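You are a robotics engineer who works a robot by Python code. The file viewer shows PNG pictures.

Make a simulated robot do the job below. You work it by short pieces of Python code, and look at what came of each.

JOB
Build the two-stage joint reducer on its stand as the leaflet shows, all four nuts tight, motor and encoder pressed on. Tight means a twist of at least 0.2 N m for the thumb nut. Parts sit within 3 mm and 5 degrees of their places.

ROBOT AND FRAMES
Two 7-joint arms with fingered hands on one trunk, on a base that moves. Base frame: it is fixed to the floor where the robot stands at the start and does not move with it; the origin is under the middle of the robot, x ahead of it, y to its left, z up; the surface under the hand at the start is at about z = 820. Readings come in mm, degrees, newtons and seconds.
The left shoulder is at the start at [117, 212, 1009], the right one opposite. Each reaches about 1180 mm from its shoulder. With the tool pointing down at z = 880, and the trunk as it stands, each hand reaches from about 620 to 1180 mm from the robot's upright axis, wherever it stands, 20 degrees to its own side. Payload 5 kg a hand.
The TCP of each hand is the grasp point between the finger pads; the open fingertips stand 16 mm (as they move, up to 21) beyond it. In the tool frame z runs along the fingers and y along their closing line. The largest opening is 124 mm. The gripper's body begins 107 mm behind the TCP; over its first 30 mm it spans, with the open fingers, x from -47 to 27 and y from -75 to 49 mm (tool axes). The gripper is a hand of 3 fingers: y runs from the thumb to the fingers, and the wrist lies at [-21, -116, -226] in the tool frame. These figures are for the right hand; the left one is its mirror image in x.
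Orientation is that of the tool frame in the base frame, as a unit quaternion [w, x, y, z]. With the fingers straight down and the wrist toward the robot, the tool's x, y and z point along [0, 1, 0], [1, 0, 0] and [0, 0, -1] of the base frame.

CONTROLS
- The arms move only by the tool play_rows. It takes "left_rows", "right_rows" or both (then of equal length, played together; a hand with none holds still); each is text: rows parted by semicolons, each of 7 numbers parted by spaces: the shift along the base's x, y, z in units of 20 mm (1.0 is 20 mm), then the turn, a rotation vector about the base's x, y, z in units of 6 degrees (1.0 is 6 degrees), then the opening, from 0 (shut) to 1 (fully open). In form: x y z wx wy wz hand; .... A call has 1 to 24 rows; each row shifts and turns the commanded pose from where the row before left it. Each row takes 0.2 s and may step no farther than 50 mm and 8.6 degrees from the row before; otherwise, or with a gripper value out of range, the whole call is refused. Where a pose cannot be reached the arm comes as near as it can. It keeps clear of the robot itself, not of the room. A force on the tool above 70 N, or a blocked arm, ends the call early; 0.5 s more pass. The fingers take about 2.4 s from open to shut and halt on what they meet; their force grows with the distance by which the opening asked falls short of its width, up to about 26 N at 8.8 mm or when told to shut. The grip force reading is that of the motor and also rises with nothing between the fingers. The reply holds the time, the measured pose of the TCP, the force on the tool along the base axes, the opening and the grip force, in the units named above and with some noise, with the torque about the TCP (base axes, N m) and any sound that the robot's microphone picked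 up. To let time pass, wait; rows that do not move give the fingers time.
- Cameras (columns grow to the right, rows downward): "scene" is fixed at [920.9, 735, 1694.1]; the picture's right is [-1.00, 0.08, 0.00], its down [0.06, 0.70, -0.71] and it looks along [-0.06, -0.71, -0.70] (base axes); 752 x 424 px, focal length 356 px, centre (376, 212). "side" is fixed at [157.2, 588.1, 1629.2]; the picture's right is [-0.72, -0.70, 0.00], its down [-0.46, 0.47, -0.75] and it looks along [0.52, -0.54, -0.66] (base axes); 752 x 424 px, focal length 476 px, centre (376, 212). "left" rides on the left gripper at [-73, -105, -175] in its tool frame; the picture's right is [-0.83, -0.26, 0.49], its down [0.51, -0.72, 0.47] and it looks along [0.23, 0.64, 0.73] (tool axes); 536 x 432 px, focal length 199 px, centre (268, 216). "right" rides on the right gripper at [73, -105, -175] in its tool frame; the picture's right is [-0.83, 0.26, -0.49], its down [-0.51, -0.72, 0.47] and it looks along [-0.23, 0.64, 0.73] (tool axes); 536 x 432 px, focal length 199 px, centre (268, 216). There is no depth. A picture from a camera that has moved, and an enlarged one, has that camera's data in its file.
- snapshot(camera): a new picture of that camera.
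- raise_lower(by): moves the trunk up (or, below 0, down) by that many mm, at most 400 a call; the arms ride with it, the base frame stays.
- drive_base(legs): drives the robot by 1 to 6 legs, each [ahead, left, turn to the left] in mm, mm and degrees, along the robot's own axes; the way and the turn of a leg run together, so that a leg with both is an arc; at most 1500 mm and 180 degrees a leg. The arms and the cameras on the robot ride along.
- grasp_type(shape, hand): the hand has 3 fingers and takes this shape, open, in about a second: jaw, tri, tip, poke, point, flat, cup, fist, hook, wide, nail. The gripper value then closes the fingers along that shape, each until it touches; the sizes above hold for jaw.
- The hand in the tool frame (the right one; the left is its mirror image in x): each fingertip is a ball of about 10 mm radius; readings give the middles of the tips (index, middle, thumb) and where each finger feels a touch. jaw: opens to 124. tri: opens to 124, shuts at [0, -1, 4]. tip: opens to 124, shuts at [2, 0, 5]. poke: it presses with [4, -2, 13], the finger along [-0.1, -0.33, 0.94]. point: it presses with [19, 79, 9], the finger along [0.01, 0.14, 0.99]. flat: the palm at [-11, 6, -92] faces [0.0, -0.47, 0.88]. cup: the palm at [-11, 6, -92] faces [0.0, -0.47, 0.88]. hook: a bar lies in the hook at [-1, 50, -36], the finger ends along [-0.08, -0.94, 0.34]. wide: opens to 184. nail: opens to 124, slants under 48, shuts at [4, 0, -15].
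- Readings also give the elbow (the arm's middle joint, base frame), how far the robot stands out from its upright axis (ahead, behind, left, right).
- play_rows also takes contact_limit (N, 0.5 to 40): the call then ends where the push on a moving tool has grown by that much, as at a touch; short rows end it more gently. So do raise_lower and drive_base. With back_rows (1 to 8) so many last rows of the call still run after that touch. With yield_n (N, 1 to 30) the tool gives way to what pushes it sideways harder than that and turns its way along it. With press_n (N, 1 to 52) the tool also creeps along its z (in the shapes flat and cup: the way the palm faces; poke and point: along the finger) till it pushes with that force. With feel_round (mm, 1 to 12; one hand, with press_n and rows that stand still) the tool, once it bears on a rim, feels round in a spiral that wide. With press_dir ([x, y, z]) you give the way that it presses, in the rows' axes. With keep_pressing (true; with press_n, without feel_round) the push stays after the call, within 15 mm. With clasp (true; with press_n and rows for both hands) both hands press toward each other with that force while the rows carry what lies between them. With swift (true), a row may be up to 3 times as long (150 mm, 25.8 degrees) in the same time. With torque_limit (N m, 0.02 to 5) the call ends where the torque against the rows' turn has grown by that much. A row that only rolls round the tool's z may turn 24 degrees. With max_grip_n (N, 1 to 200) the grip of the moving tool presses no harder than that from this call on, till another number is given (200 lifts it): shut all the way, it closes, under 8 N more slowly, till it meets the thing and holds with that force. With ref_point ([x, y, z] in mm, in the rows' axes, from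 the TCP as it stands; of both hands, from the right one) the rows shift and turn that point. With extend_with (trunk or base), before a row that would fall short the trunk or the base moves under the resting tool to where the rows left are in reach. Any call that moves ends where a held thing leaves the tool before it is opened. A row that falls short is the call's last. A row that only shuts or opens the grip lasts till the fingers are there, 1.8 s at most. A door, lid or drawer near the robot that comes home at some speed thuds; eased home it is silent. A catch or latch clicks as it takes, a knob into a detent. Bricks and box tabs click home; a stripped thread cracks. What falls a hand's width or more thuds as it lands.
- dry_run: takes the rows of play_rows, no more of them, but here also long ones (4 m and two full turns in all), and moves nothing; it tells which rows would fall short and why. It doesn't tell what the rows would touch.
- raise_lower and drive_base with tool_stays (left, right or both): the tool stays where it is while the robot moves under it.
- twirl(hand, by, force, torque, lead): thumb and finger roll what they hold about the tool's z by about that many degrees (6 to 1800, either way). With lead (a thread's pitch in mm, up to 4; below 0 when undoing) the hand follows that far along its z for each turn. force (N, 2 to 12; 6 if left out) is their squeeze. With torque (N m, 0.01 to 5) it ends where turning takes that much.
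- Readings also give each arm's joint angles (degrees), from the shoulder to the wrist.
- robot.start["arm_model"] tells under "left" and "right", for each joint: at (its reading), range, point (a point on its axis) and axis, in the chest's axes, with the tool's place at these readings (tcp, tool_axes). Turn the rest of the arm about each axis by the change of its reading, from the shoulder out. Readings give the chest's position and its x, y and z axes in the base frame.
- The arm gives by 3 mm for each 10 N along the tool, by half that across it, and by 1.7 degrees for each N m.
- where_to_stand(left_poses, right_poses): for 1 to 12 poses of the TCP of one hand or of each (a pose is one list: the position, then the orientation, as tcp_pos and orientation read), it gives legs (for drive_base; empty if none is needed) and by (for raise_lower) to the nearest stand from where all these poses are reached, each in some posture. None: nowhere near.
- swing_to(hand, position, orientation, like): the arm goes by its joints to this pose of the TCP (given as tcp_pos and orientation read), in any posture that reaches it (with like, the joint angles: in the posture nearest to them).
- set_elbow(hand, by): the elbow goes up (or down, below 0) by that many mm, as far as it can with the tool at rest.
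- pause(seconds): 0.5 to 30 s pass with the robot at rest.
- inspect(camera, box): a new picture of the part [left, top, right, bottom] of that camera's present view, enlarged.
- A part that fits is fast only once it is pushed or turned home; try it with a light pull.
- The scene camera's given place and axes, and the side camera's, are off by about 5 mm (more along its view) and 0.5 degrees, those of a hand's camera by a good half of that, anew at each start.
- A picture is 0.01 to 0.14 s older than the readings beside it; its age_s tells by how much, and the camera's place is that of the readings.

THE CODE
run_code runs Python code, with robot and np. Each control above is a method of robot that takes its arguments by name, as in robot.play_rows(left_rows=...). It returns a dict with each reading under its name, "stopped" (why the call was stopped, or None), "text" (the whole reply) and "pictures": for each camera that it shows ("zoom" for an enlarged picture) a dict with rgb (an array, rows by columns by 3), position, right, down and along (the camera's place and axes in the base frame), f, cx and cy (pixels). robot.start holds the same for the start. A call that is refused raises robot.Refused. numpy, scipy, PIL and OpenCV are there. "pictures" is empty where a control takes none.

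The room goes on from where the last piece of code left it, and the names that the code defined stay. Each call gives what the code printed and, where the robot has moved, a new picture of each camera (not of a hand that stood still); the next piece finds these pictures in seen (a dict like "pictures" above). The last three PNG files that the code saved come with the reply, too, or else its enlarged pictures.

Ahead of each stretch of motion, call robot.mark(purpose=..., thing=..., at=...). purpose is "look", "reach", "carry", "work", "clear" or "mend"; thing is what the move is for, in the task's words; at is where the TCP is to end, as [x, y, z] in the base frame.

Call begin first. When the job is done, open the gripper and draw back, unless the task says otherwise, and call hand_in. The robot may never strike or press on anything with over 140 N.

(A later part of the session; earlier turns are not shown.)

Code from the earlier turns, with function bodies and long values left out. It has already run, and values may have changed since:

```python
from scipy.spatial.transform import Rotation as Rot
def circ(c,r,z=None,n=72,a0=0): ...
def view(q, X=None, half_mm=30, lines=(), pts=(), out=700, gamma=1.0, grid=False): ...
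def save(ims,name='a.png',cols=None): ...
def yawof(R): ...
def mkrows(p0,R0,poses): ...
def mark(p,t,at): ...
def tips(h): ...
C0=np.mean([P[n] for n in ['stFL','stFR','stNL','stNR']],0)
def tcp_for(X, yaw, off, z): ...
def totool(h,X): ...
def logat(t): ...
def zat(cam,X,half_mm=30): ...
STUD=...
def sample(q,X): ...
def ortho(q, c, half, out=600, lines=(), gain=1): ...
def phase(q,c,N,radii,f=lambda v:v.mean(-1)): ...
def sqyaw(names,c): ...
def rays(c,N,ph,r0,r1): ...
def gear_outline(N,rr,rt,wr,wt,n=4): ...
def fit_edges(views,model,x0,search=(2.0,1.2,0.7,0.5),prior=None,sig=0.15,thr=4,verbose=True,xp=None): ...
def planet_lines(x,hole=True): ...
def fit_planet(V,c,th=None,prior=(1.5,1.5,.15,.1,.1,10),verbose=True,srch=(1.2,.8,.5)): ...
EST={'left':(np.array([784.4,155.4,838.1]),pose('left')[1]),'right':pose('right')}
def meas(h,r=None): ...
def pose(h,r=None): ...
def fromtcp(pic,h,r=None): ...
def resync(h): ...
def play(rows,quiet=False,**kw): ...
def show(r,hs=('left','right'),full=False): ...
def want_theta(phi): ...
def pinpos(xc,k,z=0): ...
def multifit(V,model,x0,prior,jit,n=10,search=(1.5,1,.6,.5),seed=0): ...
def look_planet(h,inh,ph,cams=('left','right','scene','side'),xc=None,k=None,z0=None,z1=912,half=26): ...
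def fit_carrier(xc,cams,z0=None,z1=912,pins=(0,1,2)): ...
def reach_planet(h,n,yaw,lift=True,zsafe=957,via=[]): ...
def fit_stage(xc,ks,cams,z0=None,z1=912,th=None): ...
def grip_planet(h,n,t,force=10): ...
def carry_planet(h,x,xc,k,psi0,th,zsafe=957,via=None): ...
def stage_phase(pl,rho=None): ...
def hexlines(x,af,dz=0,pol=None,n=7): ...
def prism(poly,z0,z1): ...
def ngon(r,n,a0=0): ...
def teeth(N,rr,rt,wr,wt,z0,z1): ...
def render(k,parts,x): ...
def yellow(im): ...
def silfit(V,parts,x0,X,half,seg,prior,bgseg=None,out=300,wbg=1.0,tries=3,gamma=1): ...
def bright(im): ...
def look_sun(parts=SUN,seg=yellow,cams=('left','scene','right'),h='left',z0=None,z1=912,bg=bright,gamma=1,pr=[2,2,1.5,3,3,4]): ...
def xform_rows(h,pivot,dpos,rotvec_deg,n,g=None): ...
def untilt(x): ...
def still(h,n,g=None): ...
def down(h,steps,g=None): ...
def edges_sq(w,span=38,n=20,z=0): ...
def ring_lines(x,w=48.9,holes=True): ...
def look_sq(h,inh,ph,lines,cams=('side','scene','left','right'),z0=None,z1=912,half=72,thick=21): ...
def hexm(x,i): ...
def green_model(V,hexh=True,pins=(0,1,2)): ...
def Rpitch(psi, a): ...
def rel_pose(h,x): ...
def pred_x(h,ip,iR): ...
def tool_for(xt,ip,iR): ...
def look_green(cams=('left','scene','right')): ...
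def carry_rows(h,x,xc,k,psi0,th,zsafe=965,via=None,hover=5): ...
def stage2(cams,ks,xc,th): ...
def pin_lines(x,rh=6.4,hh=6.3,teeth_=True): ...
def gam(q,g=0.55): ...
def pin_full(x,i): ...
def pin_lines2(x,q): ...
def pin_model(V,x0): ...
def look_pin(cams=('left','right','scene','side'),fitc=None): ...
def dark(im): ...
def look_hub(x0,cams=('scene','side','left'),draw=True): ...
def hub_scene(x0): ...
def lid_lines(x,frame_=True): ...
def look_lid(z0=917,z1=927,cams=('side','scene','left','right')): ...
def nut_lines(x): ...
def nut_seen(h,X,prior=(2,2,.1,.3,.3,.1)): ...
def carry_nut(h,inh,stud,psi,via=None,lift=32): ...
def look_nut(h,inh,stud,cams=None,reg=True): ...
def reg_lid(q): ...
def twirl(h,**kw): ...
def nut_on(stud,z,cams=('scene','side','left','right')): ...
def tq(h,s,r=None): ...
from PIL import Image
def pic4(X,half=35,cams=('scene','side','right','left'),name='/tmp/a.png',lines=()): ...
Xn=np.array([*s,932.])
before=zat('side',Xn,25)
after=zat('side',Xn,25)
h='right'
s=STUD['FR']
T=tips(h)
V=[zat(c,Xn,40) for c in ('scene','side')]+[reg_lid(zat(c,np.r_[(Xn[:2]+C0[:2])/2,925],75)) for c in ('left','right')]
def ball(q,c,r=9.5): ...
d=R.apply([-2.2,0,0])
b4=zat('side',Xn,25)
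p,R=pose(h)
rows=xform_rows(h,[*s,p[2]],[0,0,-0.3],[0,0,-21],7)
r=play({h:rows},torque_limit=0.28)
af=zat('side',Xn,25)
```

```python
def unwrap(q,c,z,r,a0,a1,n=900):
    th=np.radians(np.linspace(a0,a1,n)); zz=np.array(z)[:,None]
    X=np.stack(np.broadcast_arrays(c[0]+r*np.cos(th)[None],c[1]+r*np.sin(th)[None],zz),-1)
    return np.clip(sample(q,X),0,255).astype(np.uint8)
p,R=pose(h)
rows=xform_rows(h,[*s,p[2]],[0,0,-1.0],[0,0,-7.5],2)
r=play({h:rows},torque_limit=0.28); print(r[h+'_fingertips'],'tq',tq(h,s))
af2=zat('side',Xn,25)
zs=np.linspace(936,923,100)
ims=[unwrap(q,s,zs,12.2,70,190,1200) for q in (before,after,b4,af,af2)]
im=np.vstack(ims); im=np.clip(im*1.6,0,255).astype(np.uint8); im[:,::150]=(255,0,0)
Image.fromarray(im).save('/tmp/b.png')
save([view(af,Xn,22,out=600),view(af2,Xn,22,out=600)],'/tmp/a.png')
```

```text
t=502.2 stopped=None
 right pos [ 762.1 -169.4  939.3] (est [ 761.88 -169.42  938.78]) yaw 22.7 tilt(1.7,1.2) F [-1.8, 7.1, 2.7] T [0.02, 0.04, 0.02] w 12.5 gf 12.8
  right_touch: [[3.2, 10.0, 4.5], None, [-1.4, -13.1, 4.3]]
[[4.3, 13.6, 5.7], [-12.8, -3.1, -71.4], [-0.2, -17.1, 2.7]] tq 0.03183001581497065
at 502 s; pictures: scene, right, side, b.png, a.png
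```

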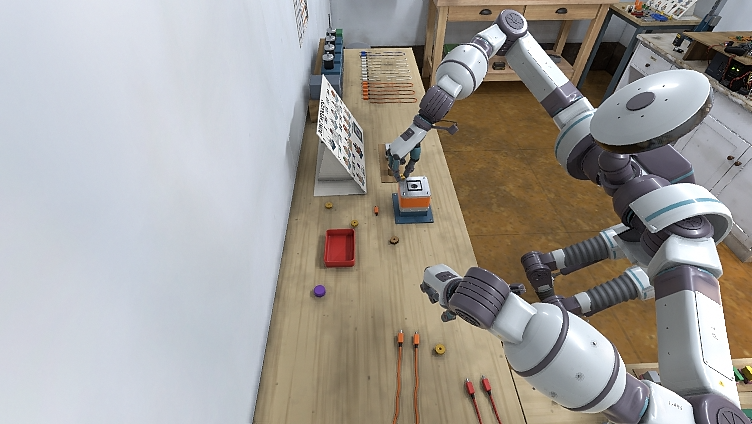

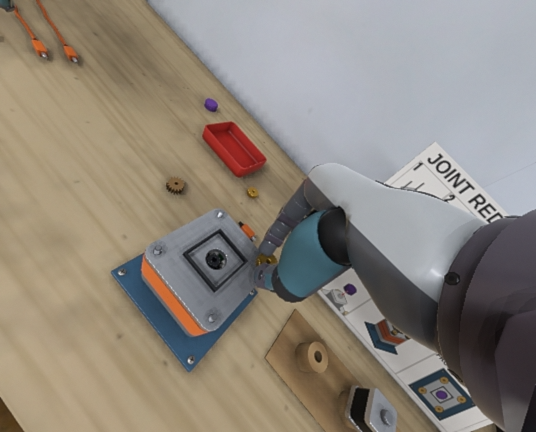

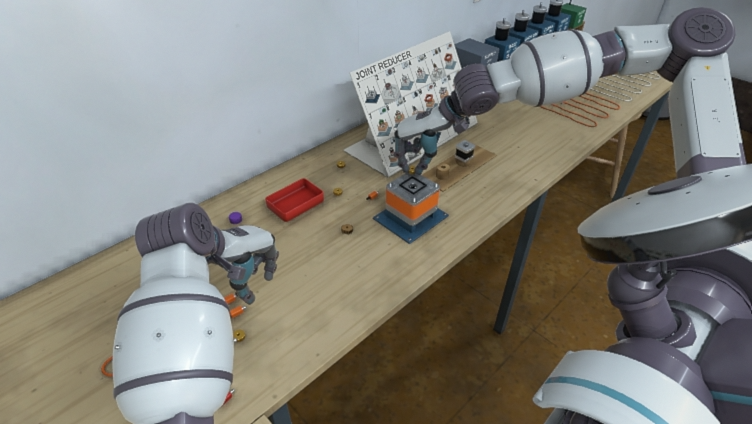

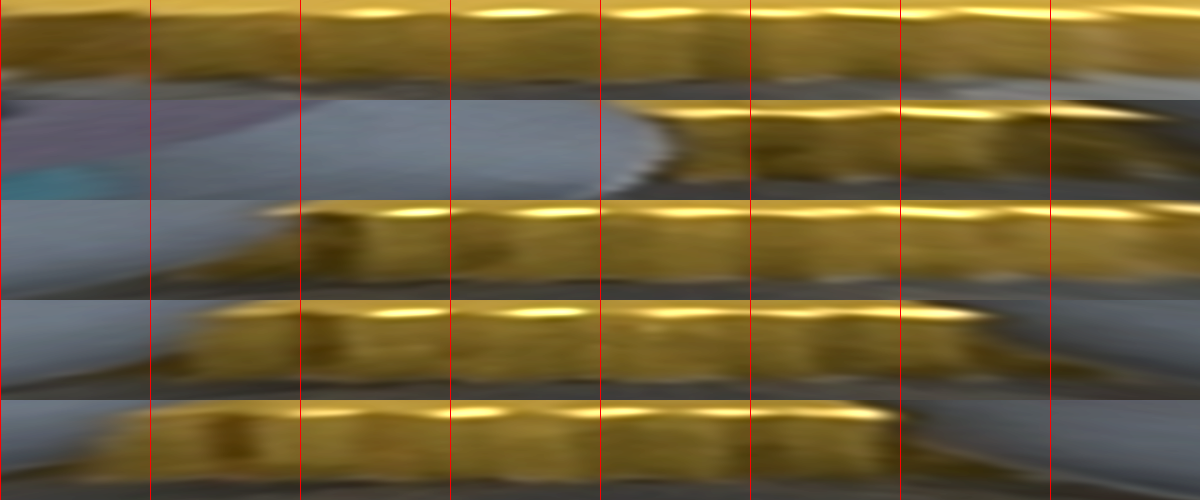

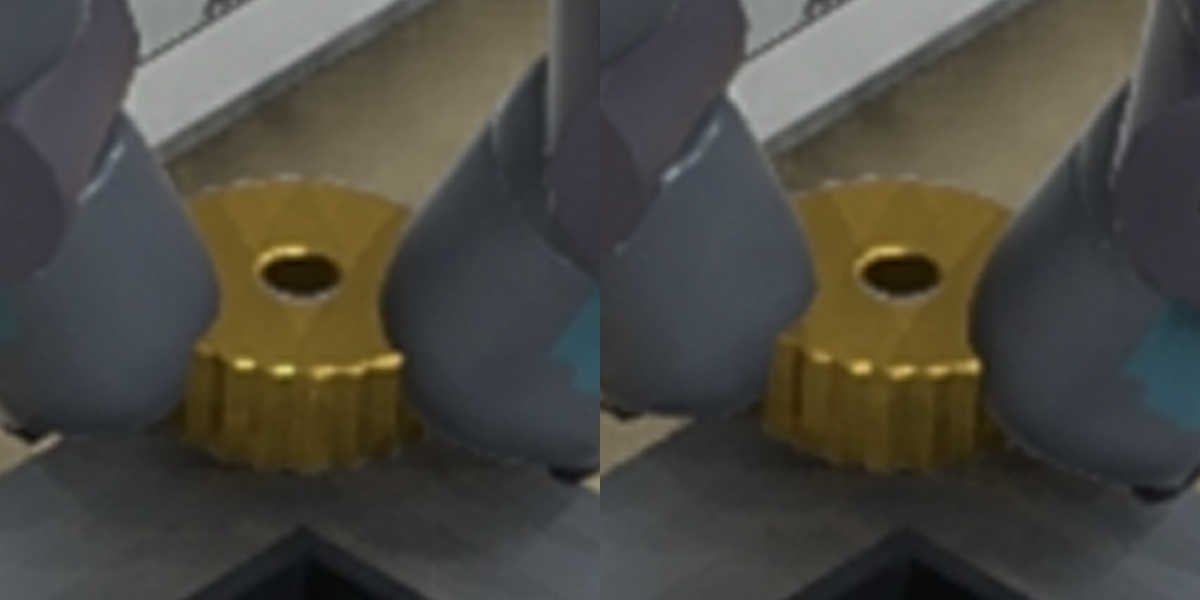

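```python
h='right'; s=STUD['FR']
OFFN={'right':(2.2,-1.3),'left':(-2.2,-1.3)}
def Rn(h,psi): return Rpitch(psi,-2)
def arc_rows(h,s,psi1,z,g,step=8.0,off=None):
    p,R=pose(h); psi0=yawof(R); n=max(1,int(np.ceil(abs(psi1-psi0)/step))); off=OFFN[h] if off is None else off
    e0=p-tcp_for(s,psi0,off,z); dR=(R*Rn(h,psi0).inv()).as_rotvec(); poses=[]
    for k in range(1,n+1):
        a=psi0+(psi1-psi0)*k/n; w=max(0,1-k/min(n,3))
        poses.append((tcp_for(s,a,off,z)+e0*w,Rot.from_rotvec(dR*w)*Rn(h,a),g))
    return mkrows(p,R,poses)
mark('work','thumb nut',tcp_for(s,43,OFFN[h],937.2))
EST[h]=(np.array([762.4,-172.0,934.6]),EST[h][1])
rows=still(h,1,0.29)+arc_rows(h,s,70,937.2,0.29)
r=play({h:rows},contact_limit=15); print('nut in tool',totool(h,[*s,934.1]))
x=nut_seen(h,np.array([*s,934.1]))
pic4(Xn,30)
```

```text
t=506.3 stopped=None
 right pos [ 764.5 -171.8  938.6] (est [ 763.69 -170.72  937.69]) yaw 70.1 tilt(0.9,1.6) F [-0.7, 0.3, -0.5] T [0.02, 0.0, -0.03] w 34.9 gf 0.0
nut in tool [ 2.82 -1.02  3.55]
fit [ 761.65 -171.7   934.11    0.04    0.01    0.  ] inliers 68
seen [ 1.59 -1.73  3.53] BA [ 2.82 -1.02  3.55] [[0.2, 26.4, 5.1], [-12.5, -3.4, -56.8], [0.0, -28.6, 4.7]]
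at 506 s; pictures: scene, right, side, c.png, a.png
```

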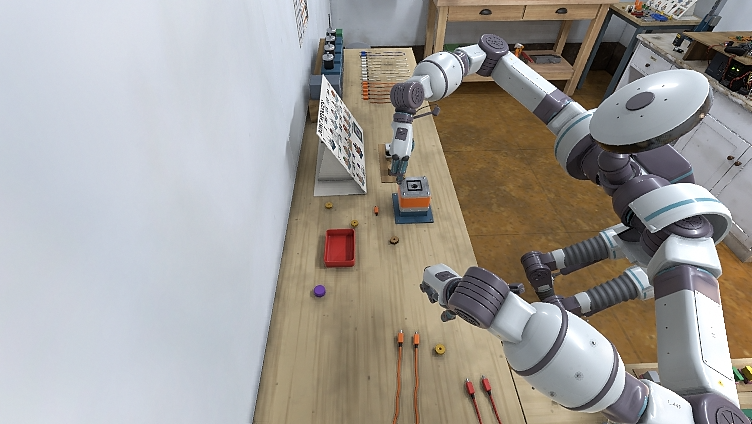

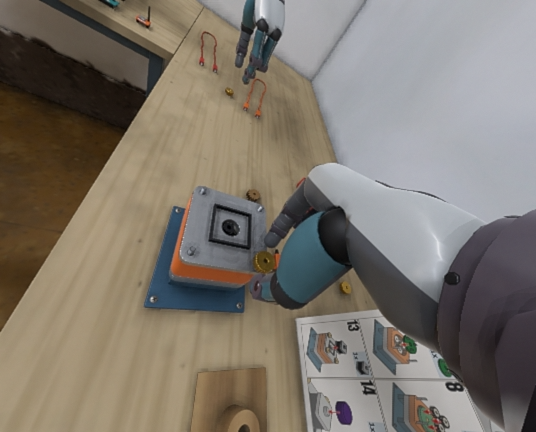

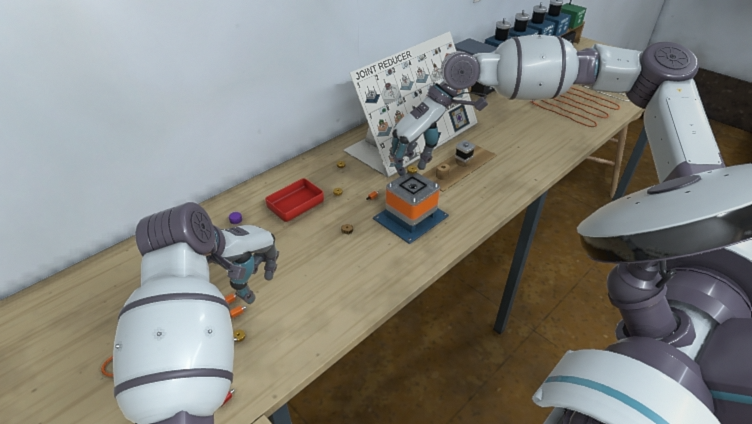

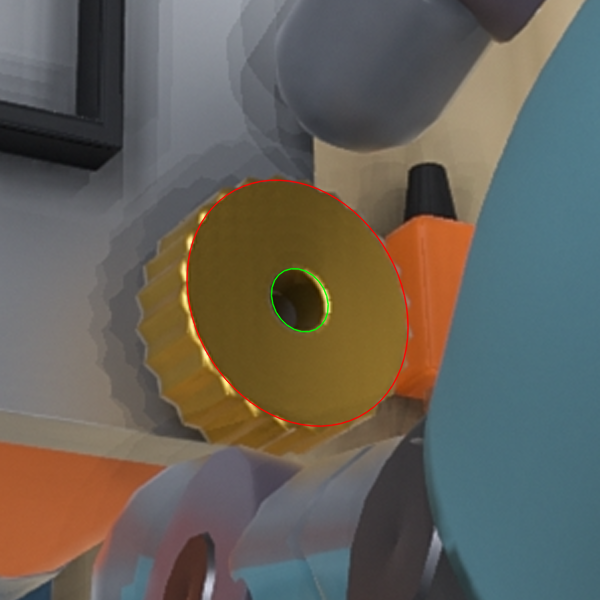

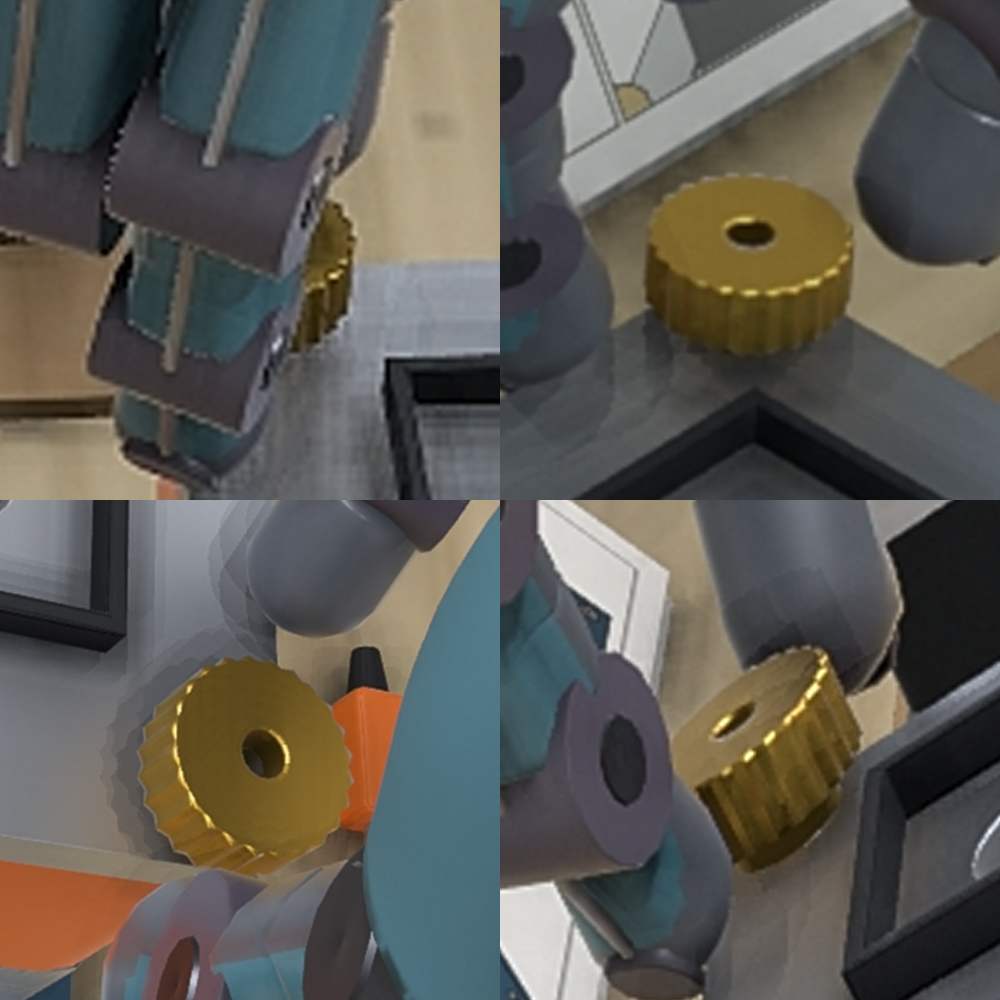

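```python
r=play({h:still(h,1,0.0)},max_grip_n=13); print(r[h+'_fingertips'])
rows=arc_rows(h,s,18,937.0,0.0,step=7.5)
r=play({h:rows},torque_limit=0.25,contact_limit=20); print(r[h+'_fingertips'],'tq',tq(h,s))
pic4(Xn,30)
```

```text
t=507.8 stopped=None
 right pos [ 764.4 -172.   938.4] (est [ 763.94 -171.17  937.94]) yaw 69.8 tilt(0.7,1.7) F [0.0, -0.4, 0.9] T [0.01, -0.03, 0.03] w 16.8 gf 8.1
  right_mean force: [-0.11, -0.2, 0.3]
  right_touch: [[2.4, 11.4, 5.2], None, [0.3, -13.5, 3.0]]
[[3.0, 15.2, 5.0], [-12.1, -5.4, -64.1], [0.0, -19.5, 2.8]]
t=509.7 stopped=None
 right pos [ 762.7 -169.9  940. ] (est [ 762.67 -171.46  938.05]) yaw 17.8 tilt(1.9,0.5) F [0.6, 2.8, 2.6] T [0.04, 0.03, 0.09] w 16.7 gf 13.0
  right_touch: [[3.2, 10.3, 6.6], None, [-3.4, -13.5, 5.2]]
[[3.4, 13.0, 4.0], [-11.5, -2.0, -71.3], [-4.2, -17.6, 3.0]] tq 0.09506203510590294
at 510 s; pictures: scene, right, side, a.png
```

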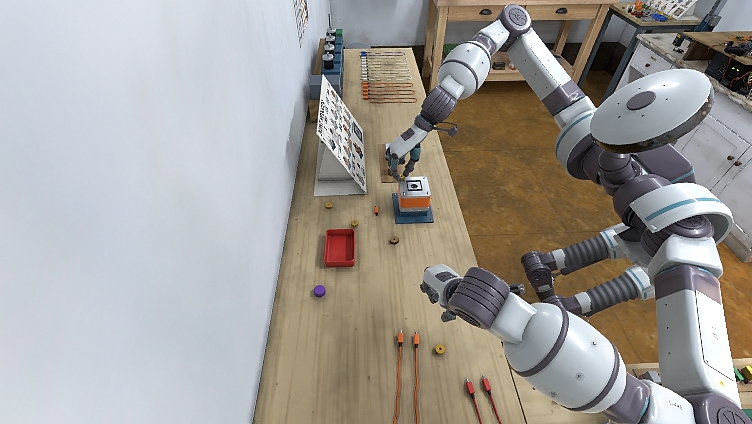

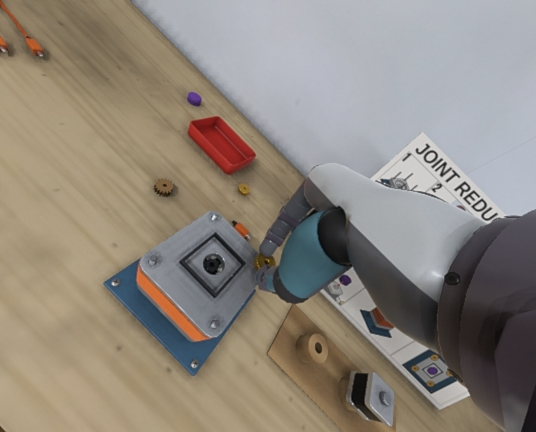

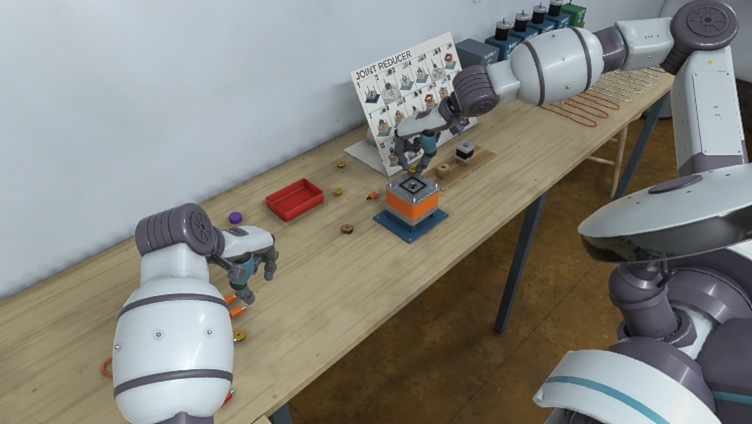

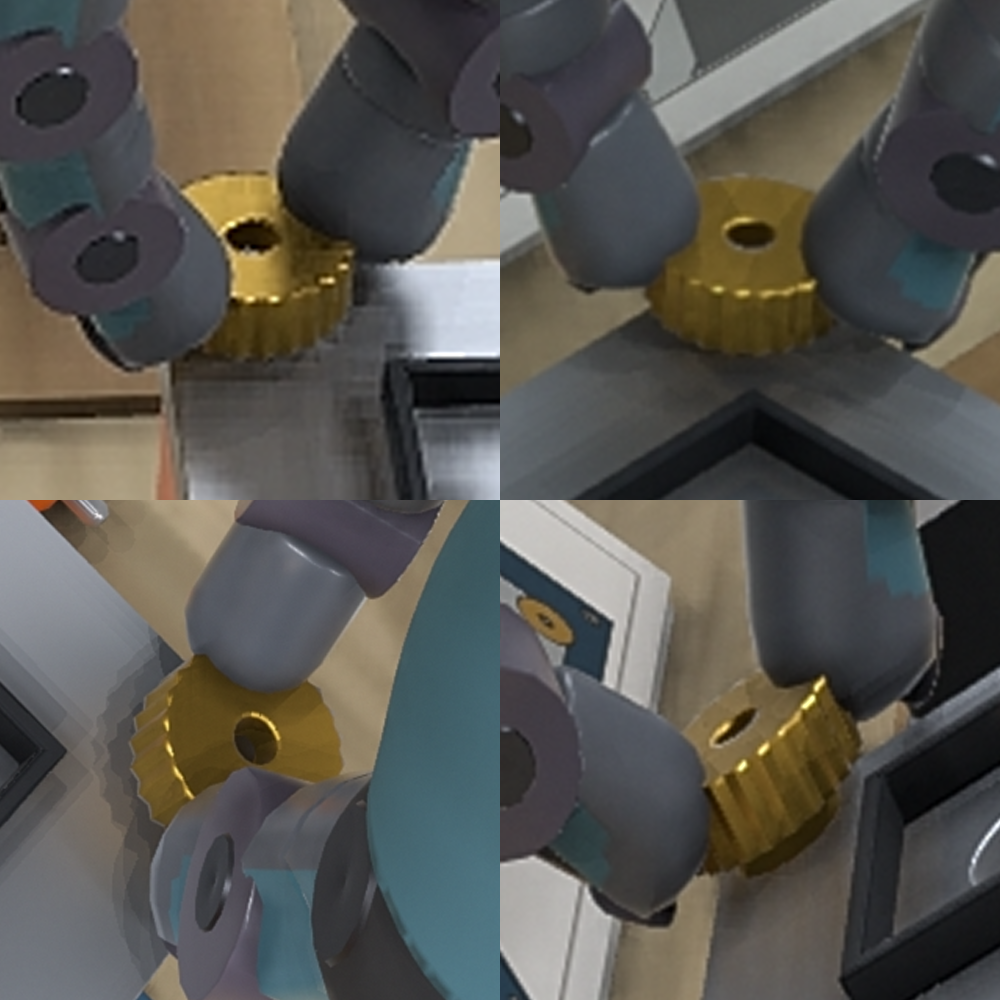

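```python
def stroke(h,s,psi0,psi1,force,limit,z0=936.6,z1=935.6,step=7.5,gopen=0.29):
    rows=still(h,1,gopen)+arc_rows(h,s,psi0,z0,gopen)
    r=play({h:rows},contact_limit=8); print('nut in tool',totool(h,[*s,934.1]))
    if r['stopped']: return r
    r=play({h:still(h,1,0.0)},max_grip_n=force); print(r[h+'_fingertips'])
    r=play({h:arc_rows(h,s,psi1,z1,0.0,step=step)},torque_limit=limit,contact_limit=20); print(r[h+'_fingertips'],'tq %.3f'%tq(h,s))
    return r
r=stroke(h,s,68,22,14,0.27,z0=936.4,z1=935.8)
pic4(Xn,30)
```

```text
t=513.2 stopped=None
 right pos [ 764.3 -172.1  937.2] (est [ 763.63 -170.88  936.68]) yaw 68.1 tilt(1.1,1.6) F [3.9, -2.6, -0.4] T [0.04, 0.15, -0.06] w 35.6 gf 0.0
nut in tool [ 2.79 -0.91  2.54]
t=514.7 stopped=None
 right pos [ 764.2 -169.4  938.9] (est [ 763.83 -170.36  937.46]) yaw 68.3 tilt(1.0,1.7) F [0.0, 0.3, 2.8] T [-0.21, -0.05, -0.03] w 7.7 gf 7.4
  right_mean force: [6.24, -3.51, 1.97]
  right_touch: [[2.8, 10.5, 5.9], None, [-0.2, -14.5, 3.5]]
[[2.8, 13.9, 6.6], [-12.6, -4.8, -59.1], [-0.8, -19.0, 3.4]]
t=517.0 stopped=stopped in row 7 (right hand): the force on the tool changed by as much as was asked; the commanded pose now lies on the row's line, as far along as the tool got
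 right pos [ 762.4 -170.5  940.2] (est [ 762.4 -170.5  940.2]) yaw 26.5 tilt(1.6,1.5) F [-0.1, -2.7, 2.0] T [-0.04, -0.01, -0.07] w 4.1 gf 14.7
  right_touch: [[3.2, 11.6, 6.0], None, [-1.6, -13.6, 5.2]]
  stopped in row 7 (right hand): the force on the tool changed by as much as was asked; the commanded pose now lies on the row's line, as far along as the tool got
[[2.8, 13.9, 6.6], [-12.0, -2.6, -71.2], [-0.3, -18.3, 4.1]] tq -0.074
at 517 s; pictures: scene, right, side, a.png
```

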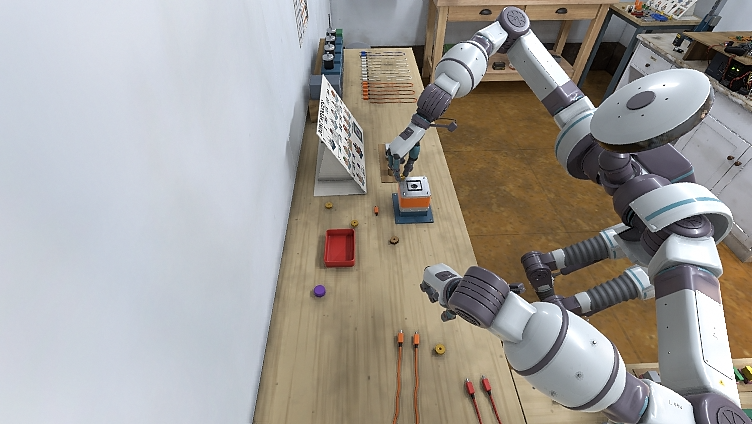

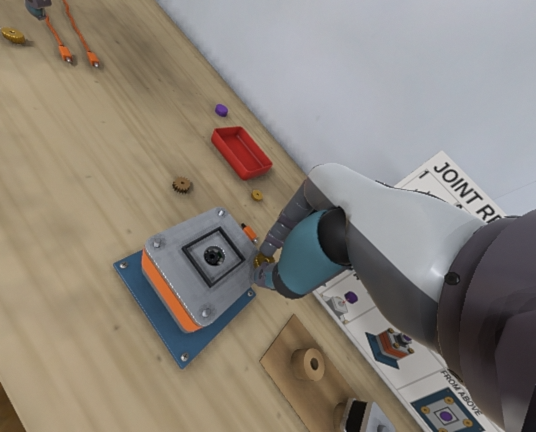

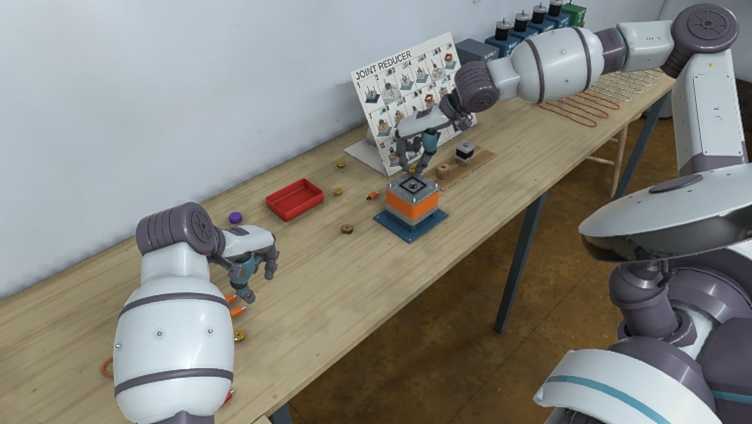

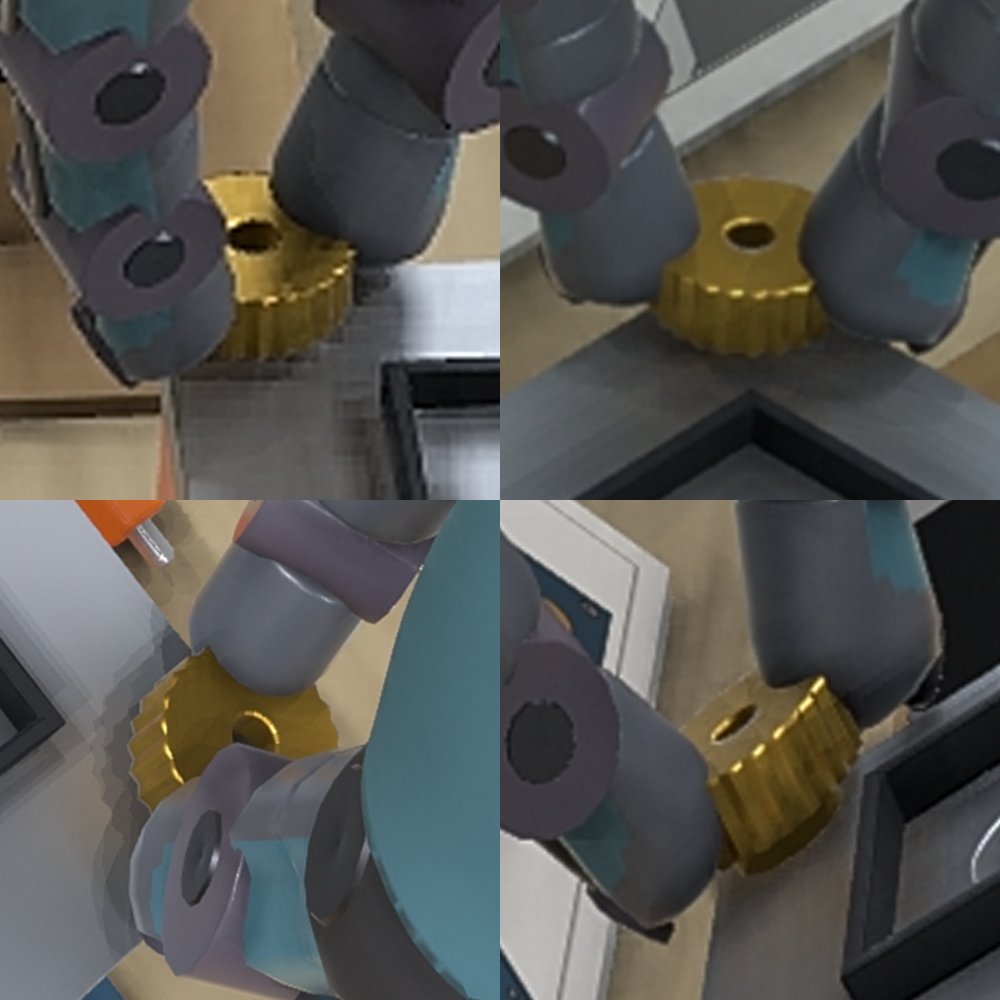

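```python
PITCH=-6
def Rn(h,psi): return Rpitch(psi,PITCH)
rows=still(h,1,0.29)+arc_rows(h,s,47,937.6,0.29)
r=play({h:rows},contact_limit=5); resync(h)
if not r['stopped']:
    r=play({h:arc_rows(h,s,68,937.2,0.29)},contact_limit=4); print('nut in tool',totool(h,[*s,934.1])); print(tips(h))
    x=nut_seen(h,np.array([*s,934.1]))
pic4(Xn,30)
```

```text
t=518.3 stopped=stopped in row 1 (right hand): the force on the tool changed by as much as was asked; the commanded pose now lies on the row's line, as far along as the tool got
 right pos [ 762.7 -170.   940.1] (est [ 762.7 -170.   940.1]) yaw 26.5 tilt(1.6,1.5) F [-0.5, 0.4, 0.6] T [-0.05, 0.02, 0.02] w 32.0 gf 0.1
  stopped in row 1 (right hand): the force on the tool changed by as much as was asked; the commanded pose now lies on the row's line, as far along as the tool got
at 518 s; pictures: scene, right, side, a.png
```

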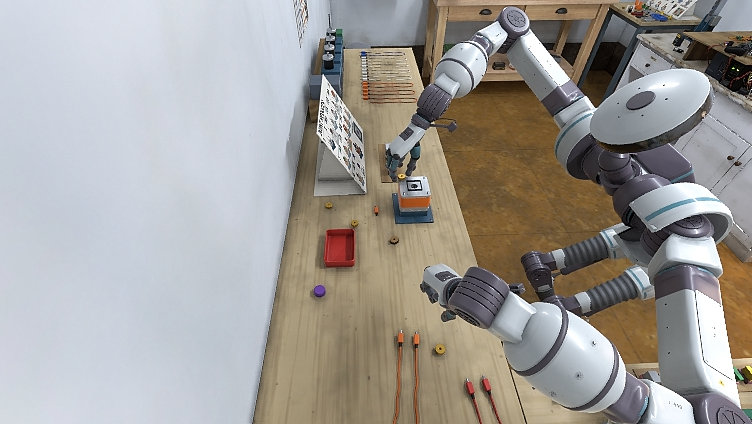

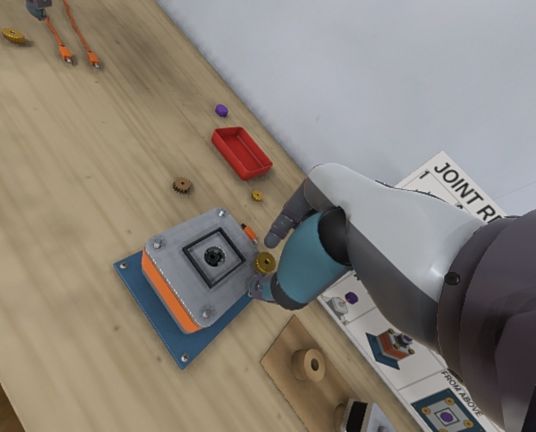

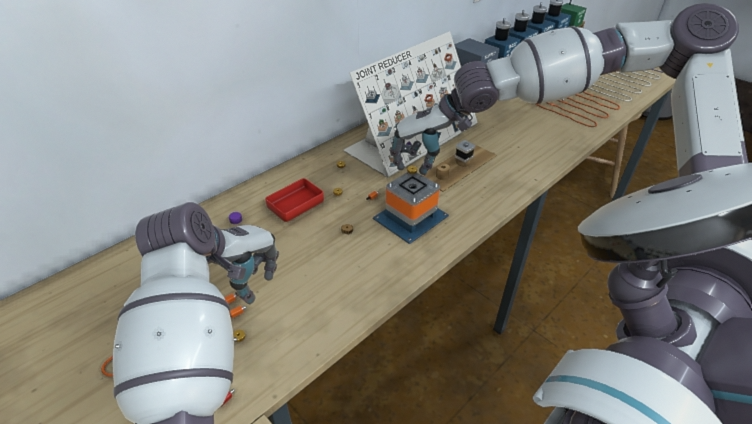

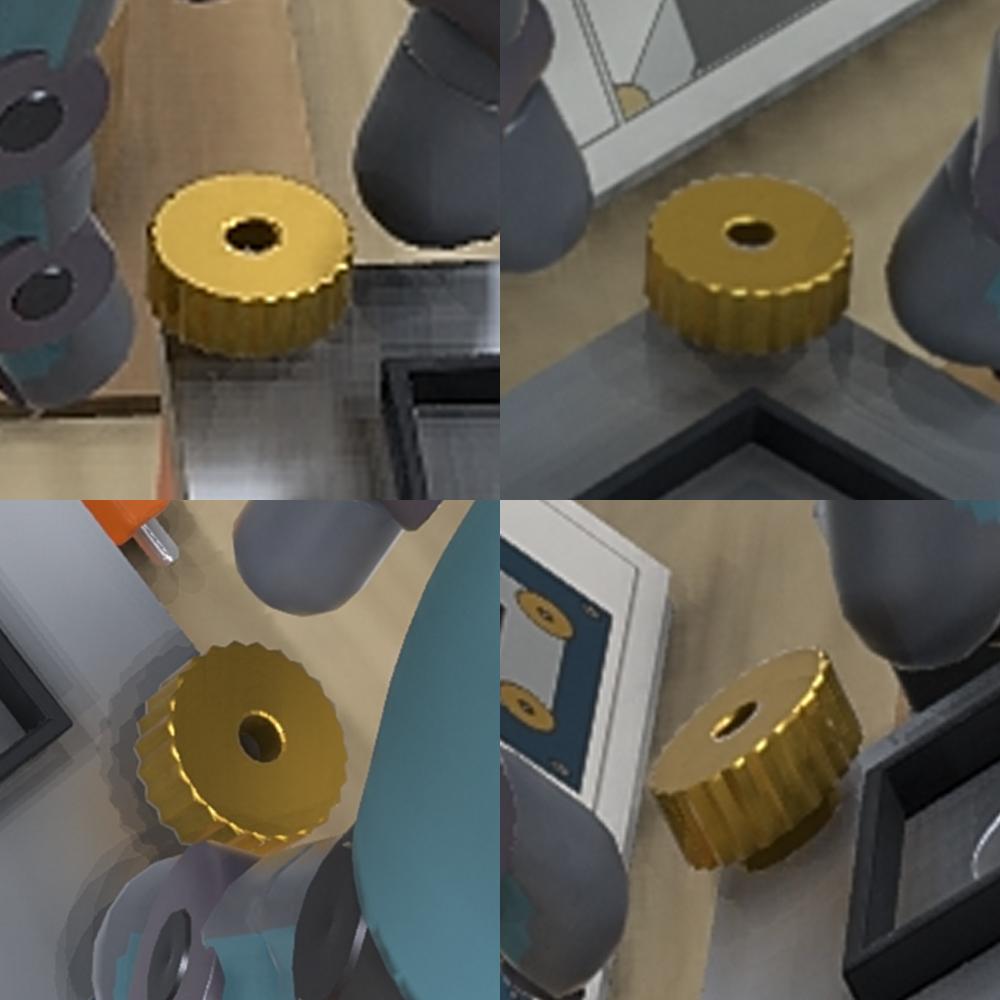

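```python
r=play({h:arc_rows(h,s,68,937.2,0.29)},contact_limit=4); print('nut in tool',totool(h,[*s,934.1])); print(tips(h))
x=nut_seen(h,np.array([*s,934.1]))
pic4(Xn,30)
```

```text
t=520.0 stopped=None
 right pos [ 762.2 -169.3  937.6] (est [ 762.89 -169.9   937.34]) yaw 68.2 tilt(2.1,5.5) F [0.0, -0.3, 0.3] T [0.01, 0.03, 0.0] w 36.7 gf 0.1
nut in tool [ 1.73 -1.79  3.07]
[[ 771.91 -144.52  934.72]
 [ 771.75 -184.19  994.1 ]
 [ 752.78 -196.12  930.08]]
fit [ 761.13 -170.55  934.11    0.13   -0.11    0.  ] inliers 73
seen [ 1.39 -1.59  3.09] BA [ 1.73 -1.79  3.07] [[1.1, 26.5, 5.4], [-13.5, -4.0, -57.5], [-0.4, -28.7, 4.3]]
at 520 s; pictures: scene, right, side, c.png, a.png
```

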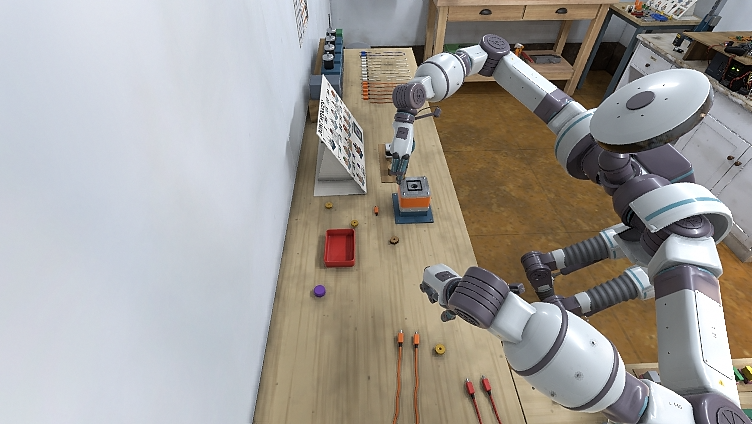

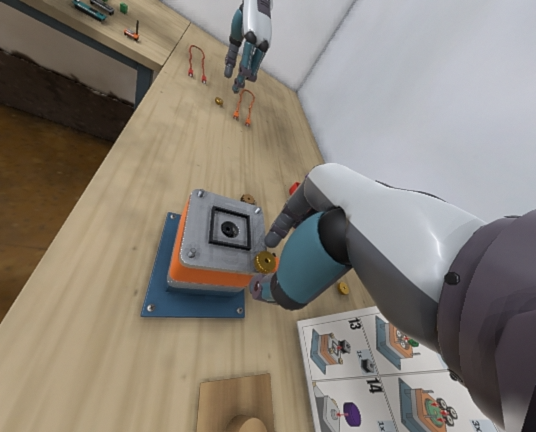

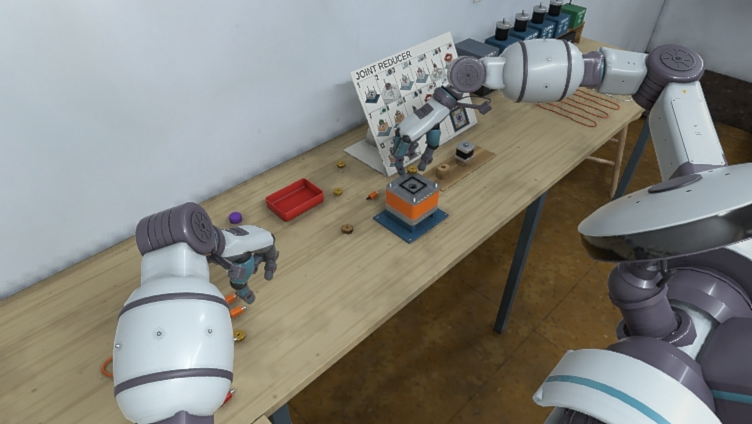

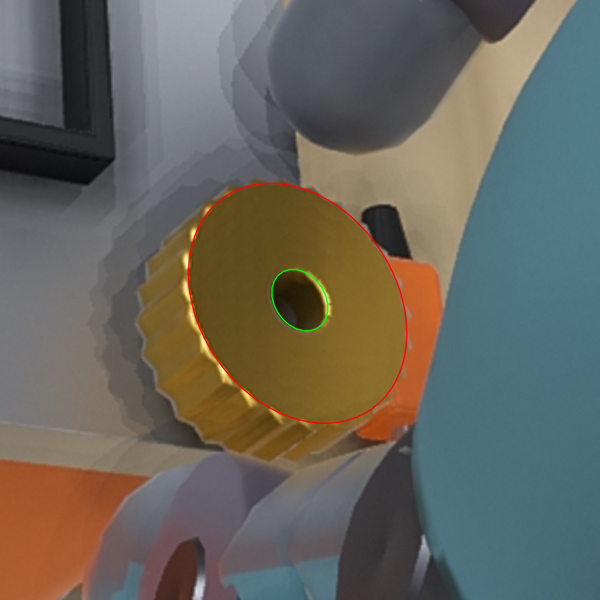

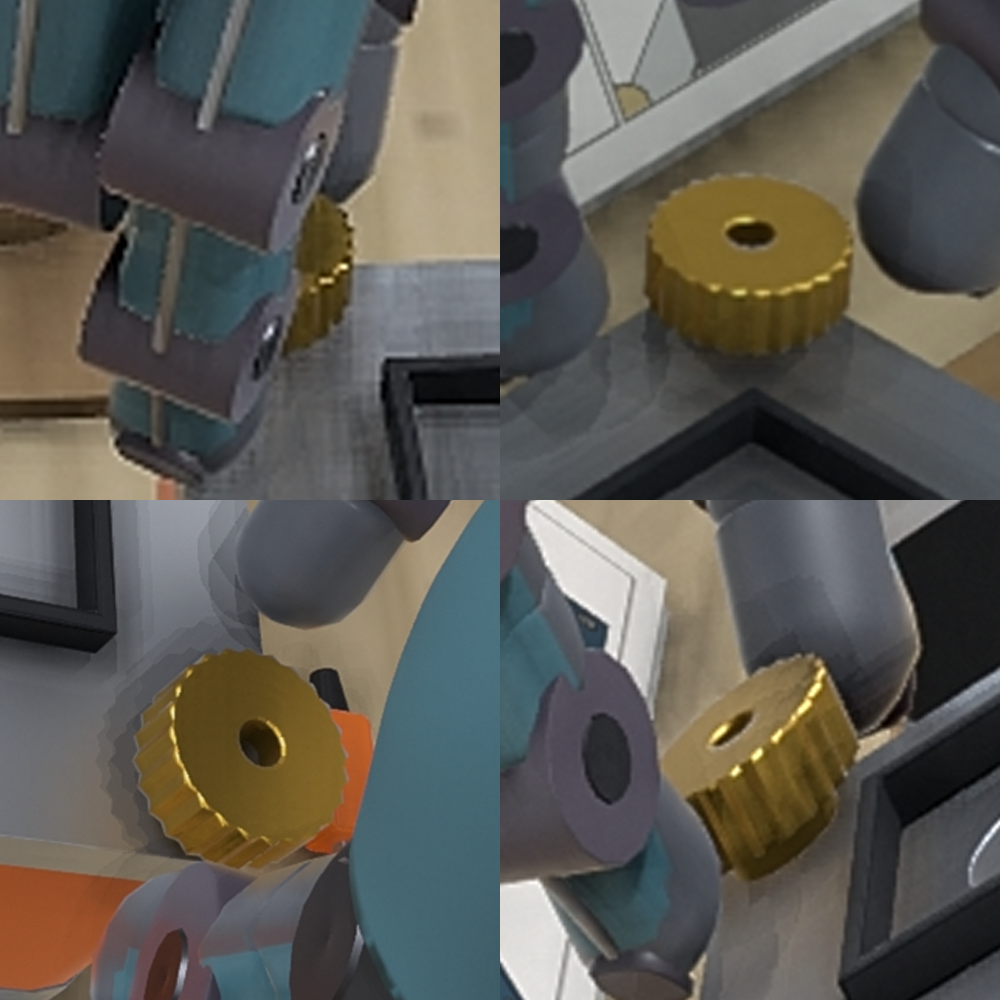

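```python
Q=[zat('side',Xn,25)]
r=play({h:still(h,1,0.0)+still(h,1,0.0)},max_grip_n=14); print(r[h+'_fingertips'],'tq %.3f'%tq(h,s)); Q.append(zat('side',Xn,25))
for a in (56,45,34):
    r=play({h:arc_rows(h,s,a,936.8,0.0,step=6)},torque_limit=0.28,contact_limit=15); print(r[h+'_fingertips'],'tq %.3f'%tq(h,s)); Q.append(zat('side',Xn,25))
    if r['stopped'] or tq(h,s)>0.26: break
def strips(Q,s,a0=70,name='/tmp/b.png'):
    zs=np.linspace(936,923,100)
    im=np.vstack([unwrap(q,s,zs,12.2,a0,a0+120,1200) for q in Q]); im=np.clip(im*1.6,0,255).astype(np.uint8); im[:,::150]=(255,0,0); Image.fromarray(im).save(name)
strips(Q,s); pic4(Xn,30)
```

```text
t=521.9 stopped=None
 right pos [ 761.7 -169.5  937.8] (est [ 762.48 -169.76  937.5 ]) yaw 68.1 tilt(2.3,5.6) F [-0.2, -1.2, 0.3] T [0.02, 0.0, -0.03] w 17.1 gf 6.2
  right_mean force: [-0.14, -0.46, 0.01]
  right_touch: [[1.9, 11.5, 5.0], None, [-0.9, -13.3, 3.6]]
[[2.3, 16.2, 5.1], [-12.2, -4.5, -65.7], [-0.2, -21.3, 4.0]] tq -0.031
t=523.0 stopped=None
 right pos [ 764.3 -170.1  937. ] (est [ 763.64 -170.53  936.87]) yaw 55.7 tilt(3.2,5.0) F [-2.6, -0.2, -0.1] T [0.0, 0.0, 0.03] w 15.9 gf 8.9
  right_touch: [[2.7, 10.4, 5.3], None, [0.7, -14.9, 3.1]]
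[[2.3, 16.2, 5.1], [-13.2, -2.3, -70.9], [-0.4, -21.2, 4.5]] tq 0.031
t=523.9 stopped=None
 right pos [ 764.3 -172.1  935.5] (est [ 763.59 -171.54  936.35]) yaw 45.0 tilt(4.0,4.3) F [-0.2, -1.6, -0.3] T [0.0, 0.0, 0.04] w 14.7 gf 14.1
  right_touch: [[2.1, 10.1, 3.6], None, [0.4, -14.1, 2.8]]
[[3.8, 13.7, 5.5], [-13.2, -2.3, -70.9], [-0.5, -18.1, 2.5]] tq 0.034
t=524.7 stopped=None
 right pos [ 763.9 -172.9  935.5] (est [ 763.35 -172.12  936.35]) yaw 34.2 tilt(5.3,3.4) F [3.9, -2.7, 0.4] T [0.0, -0.04, 0.1] w 15.3 gf 14.0
  right_touch: [[2.8, 10.2, 4.3], None, [0.2, -12.3, 3.0]]
[[3.2, 13.3, 3.3], [-13.2, -2.3, -70.9], [-3.1, -16.7, 2.8]] tq 0.100
at 525 s; pictures: scene, right, side, b.png, a.png
```

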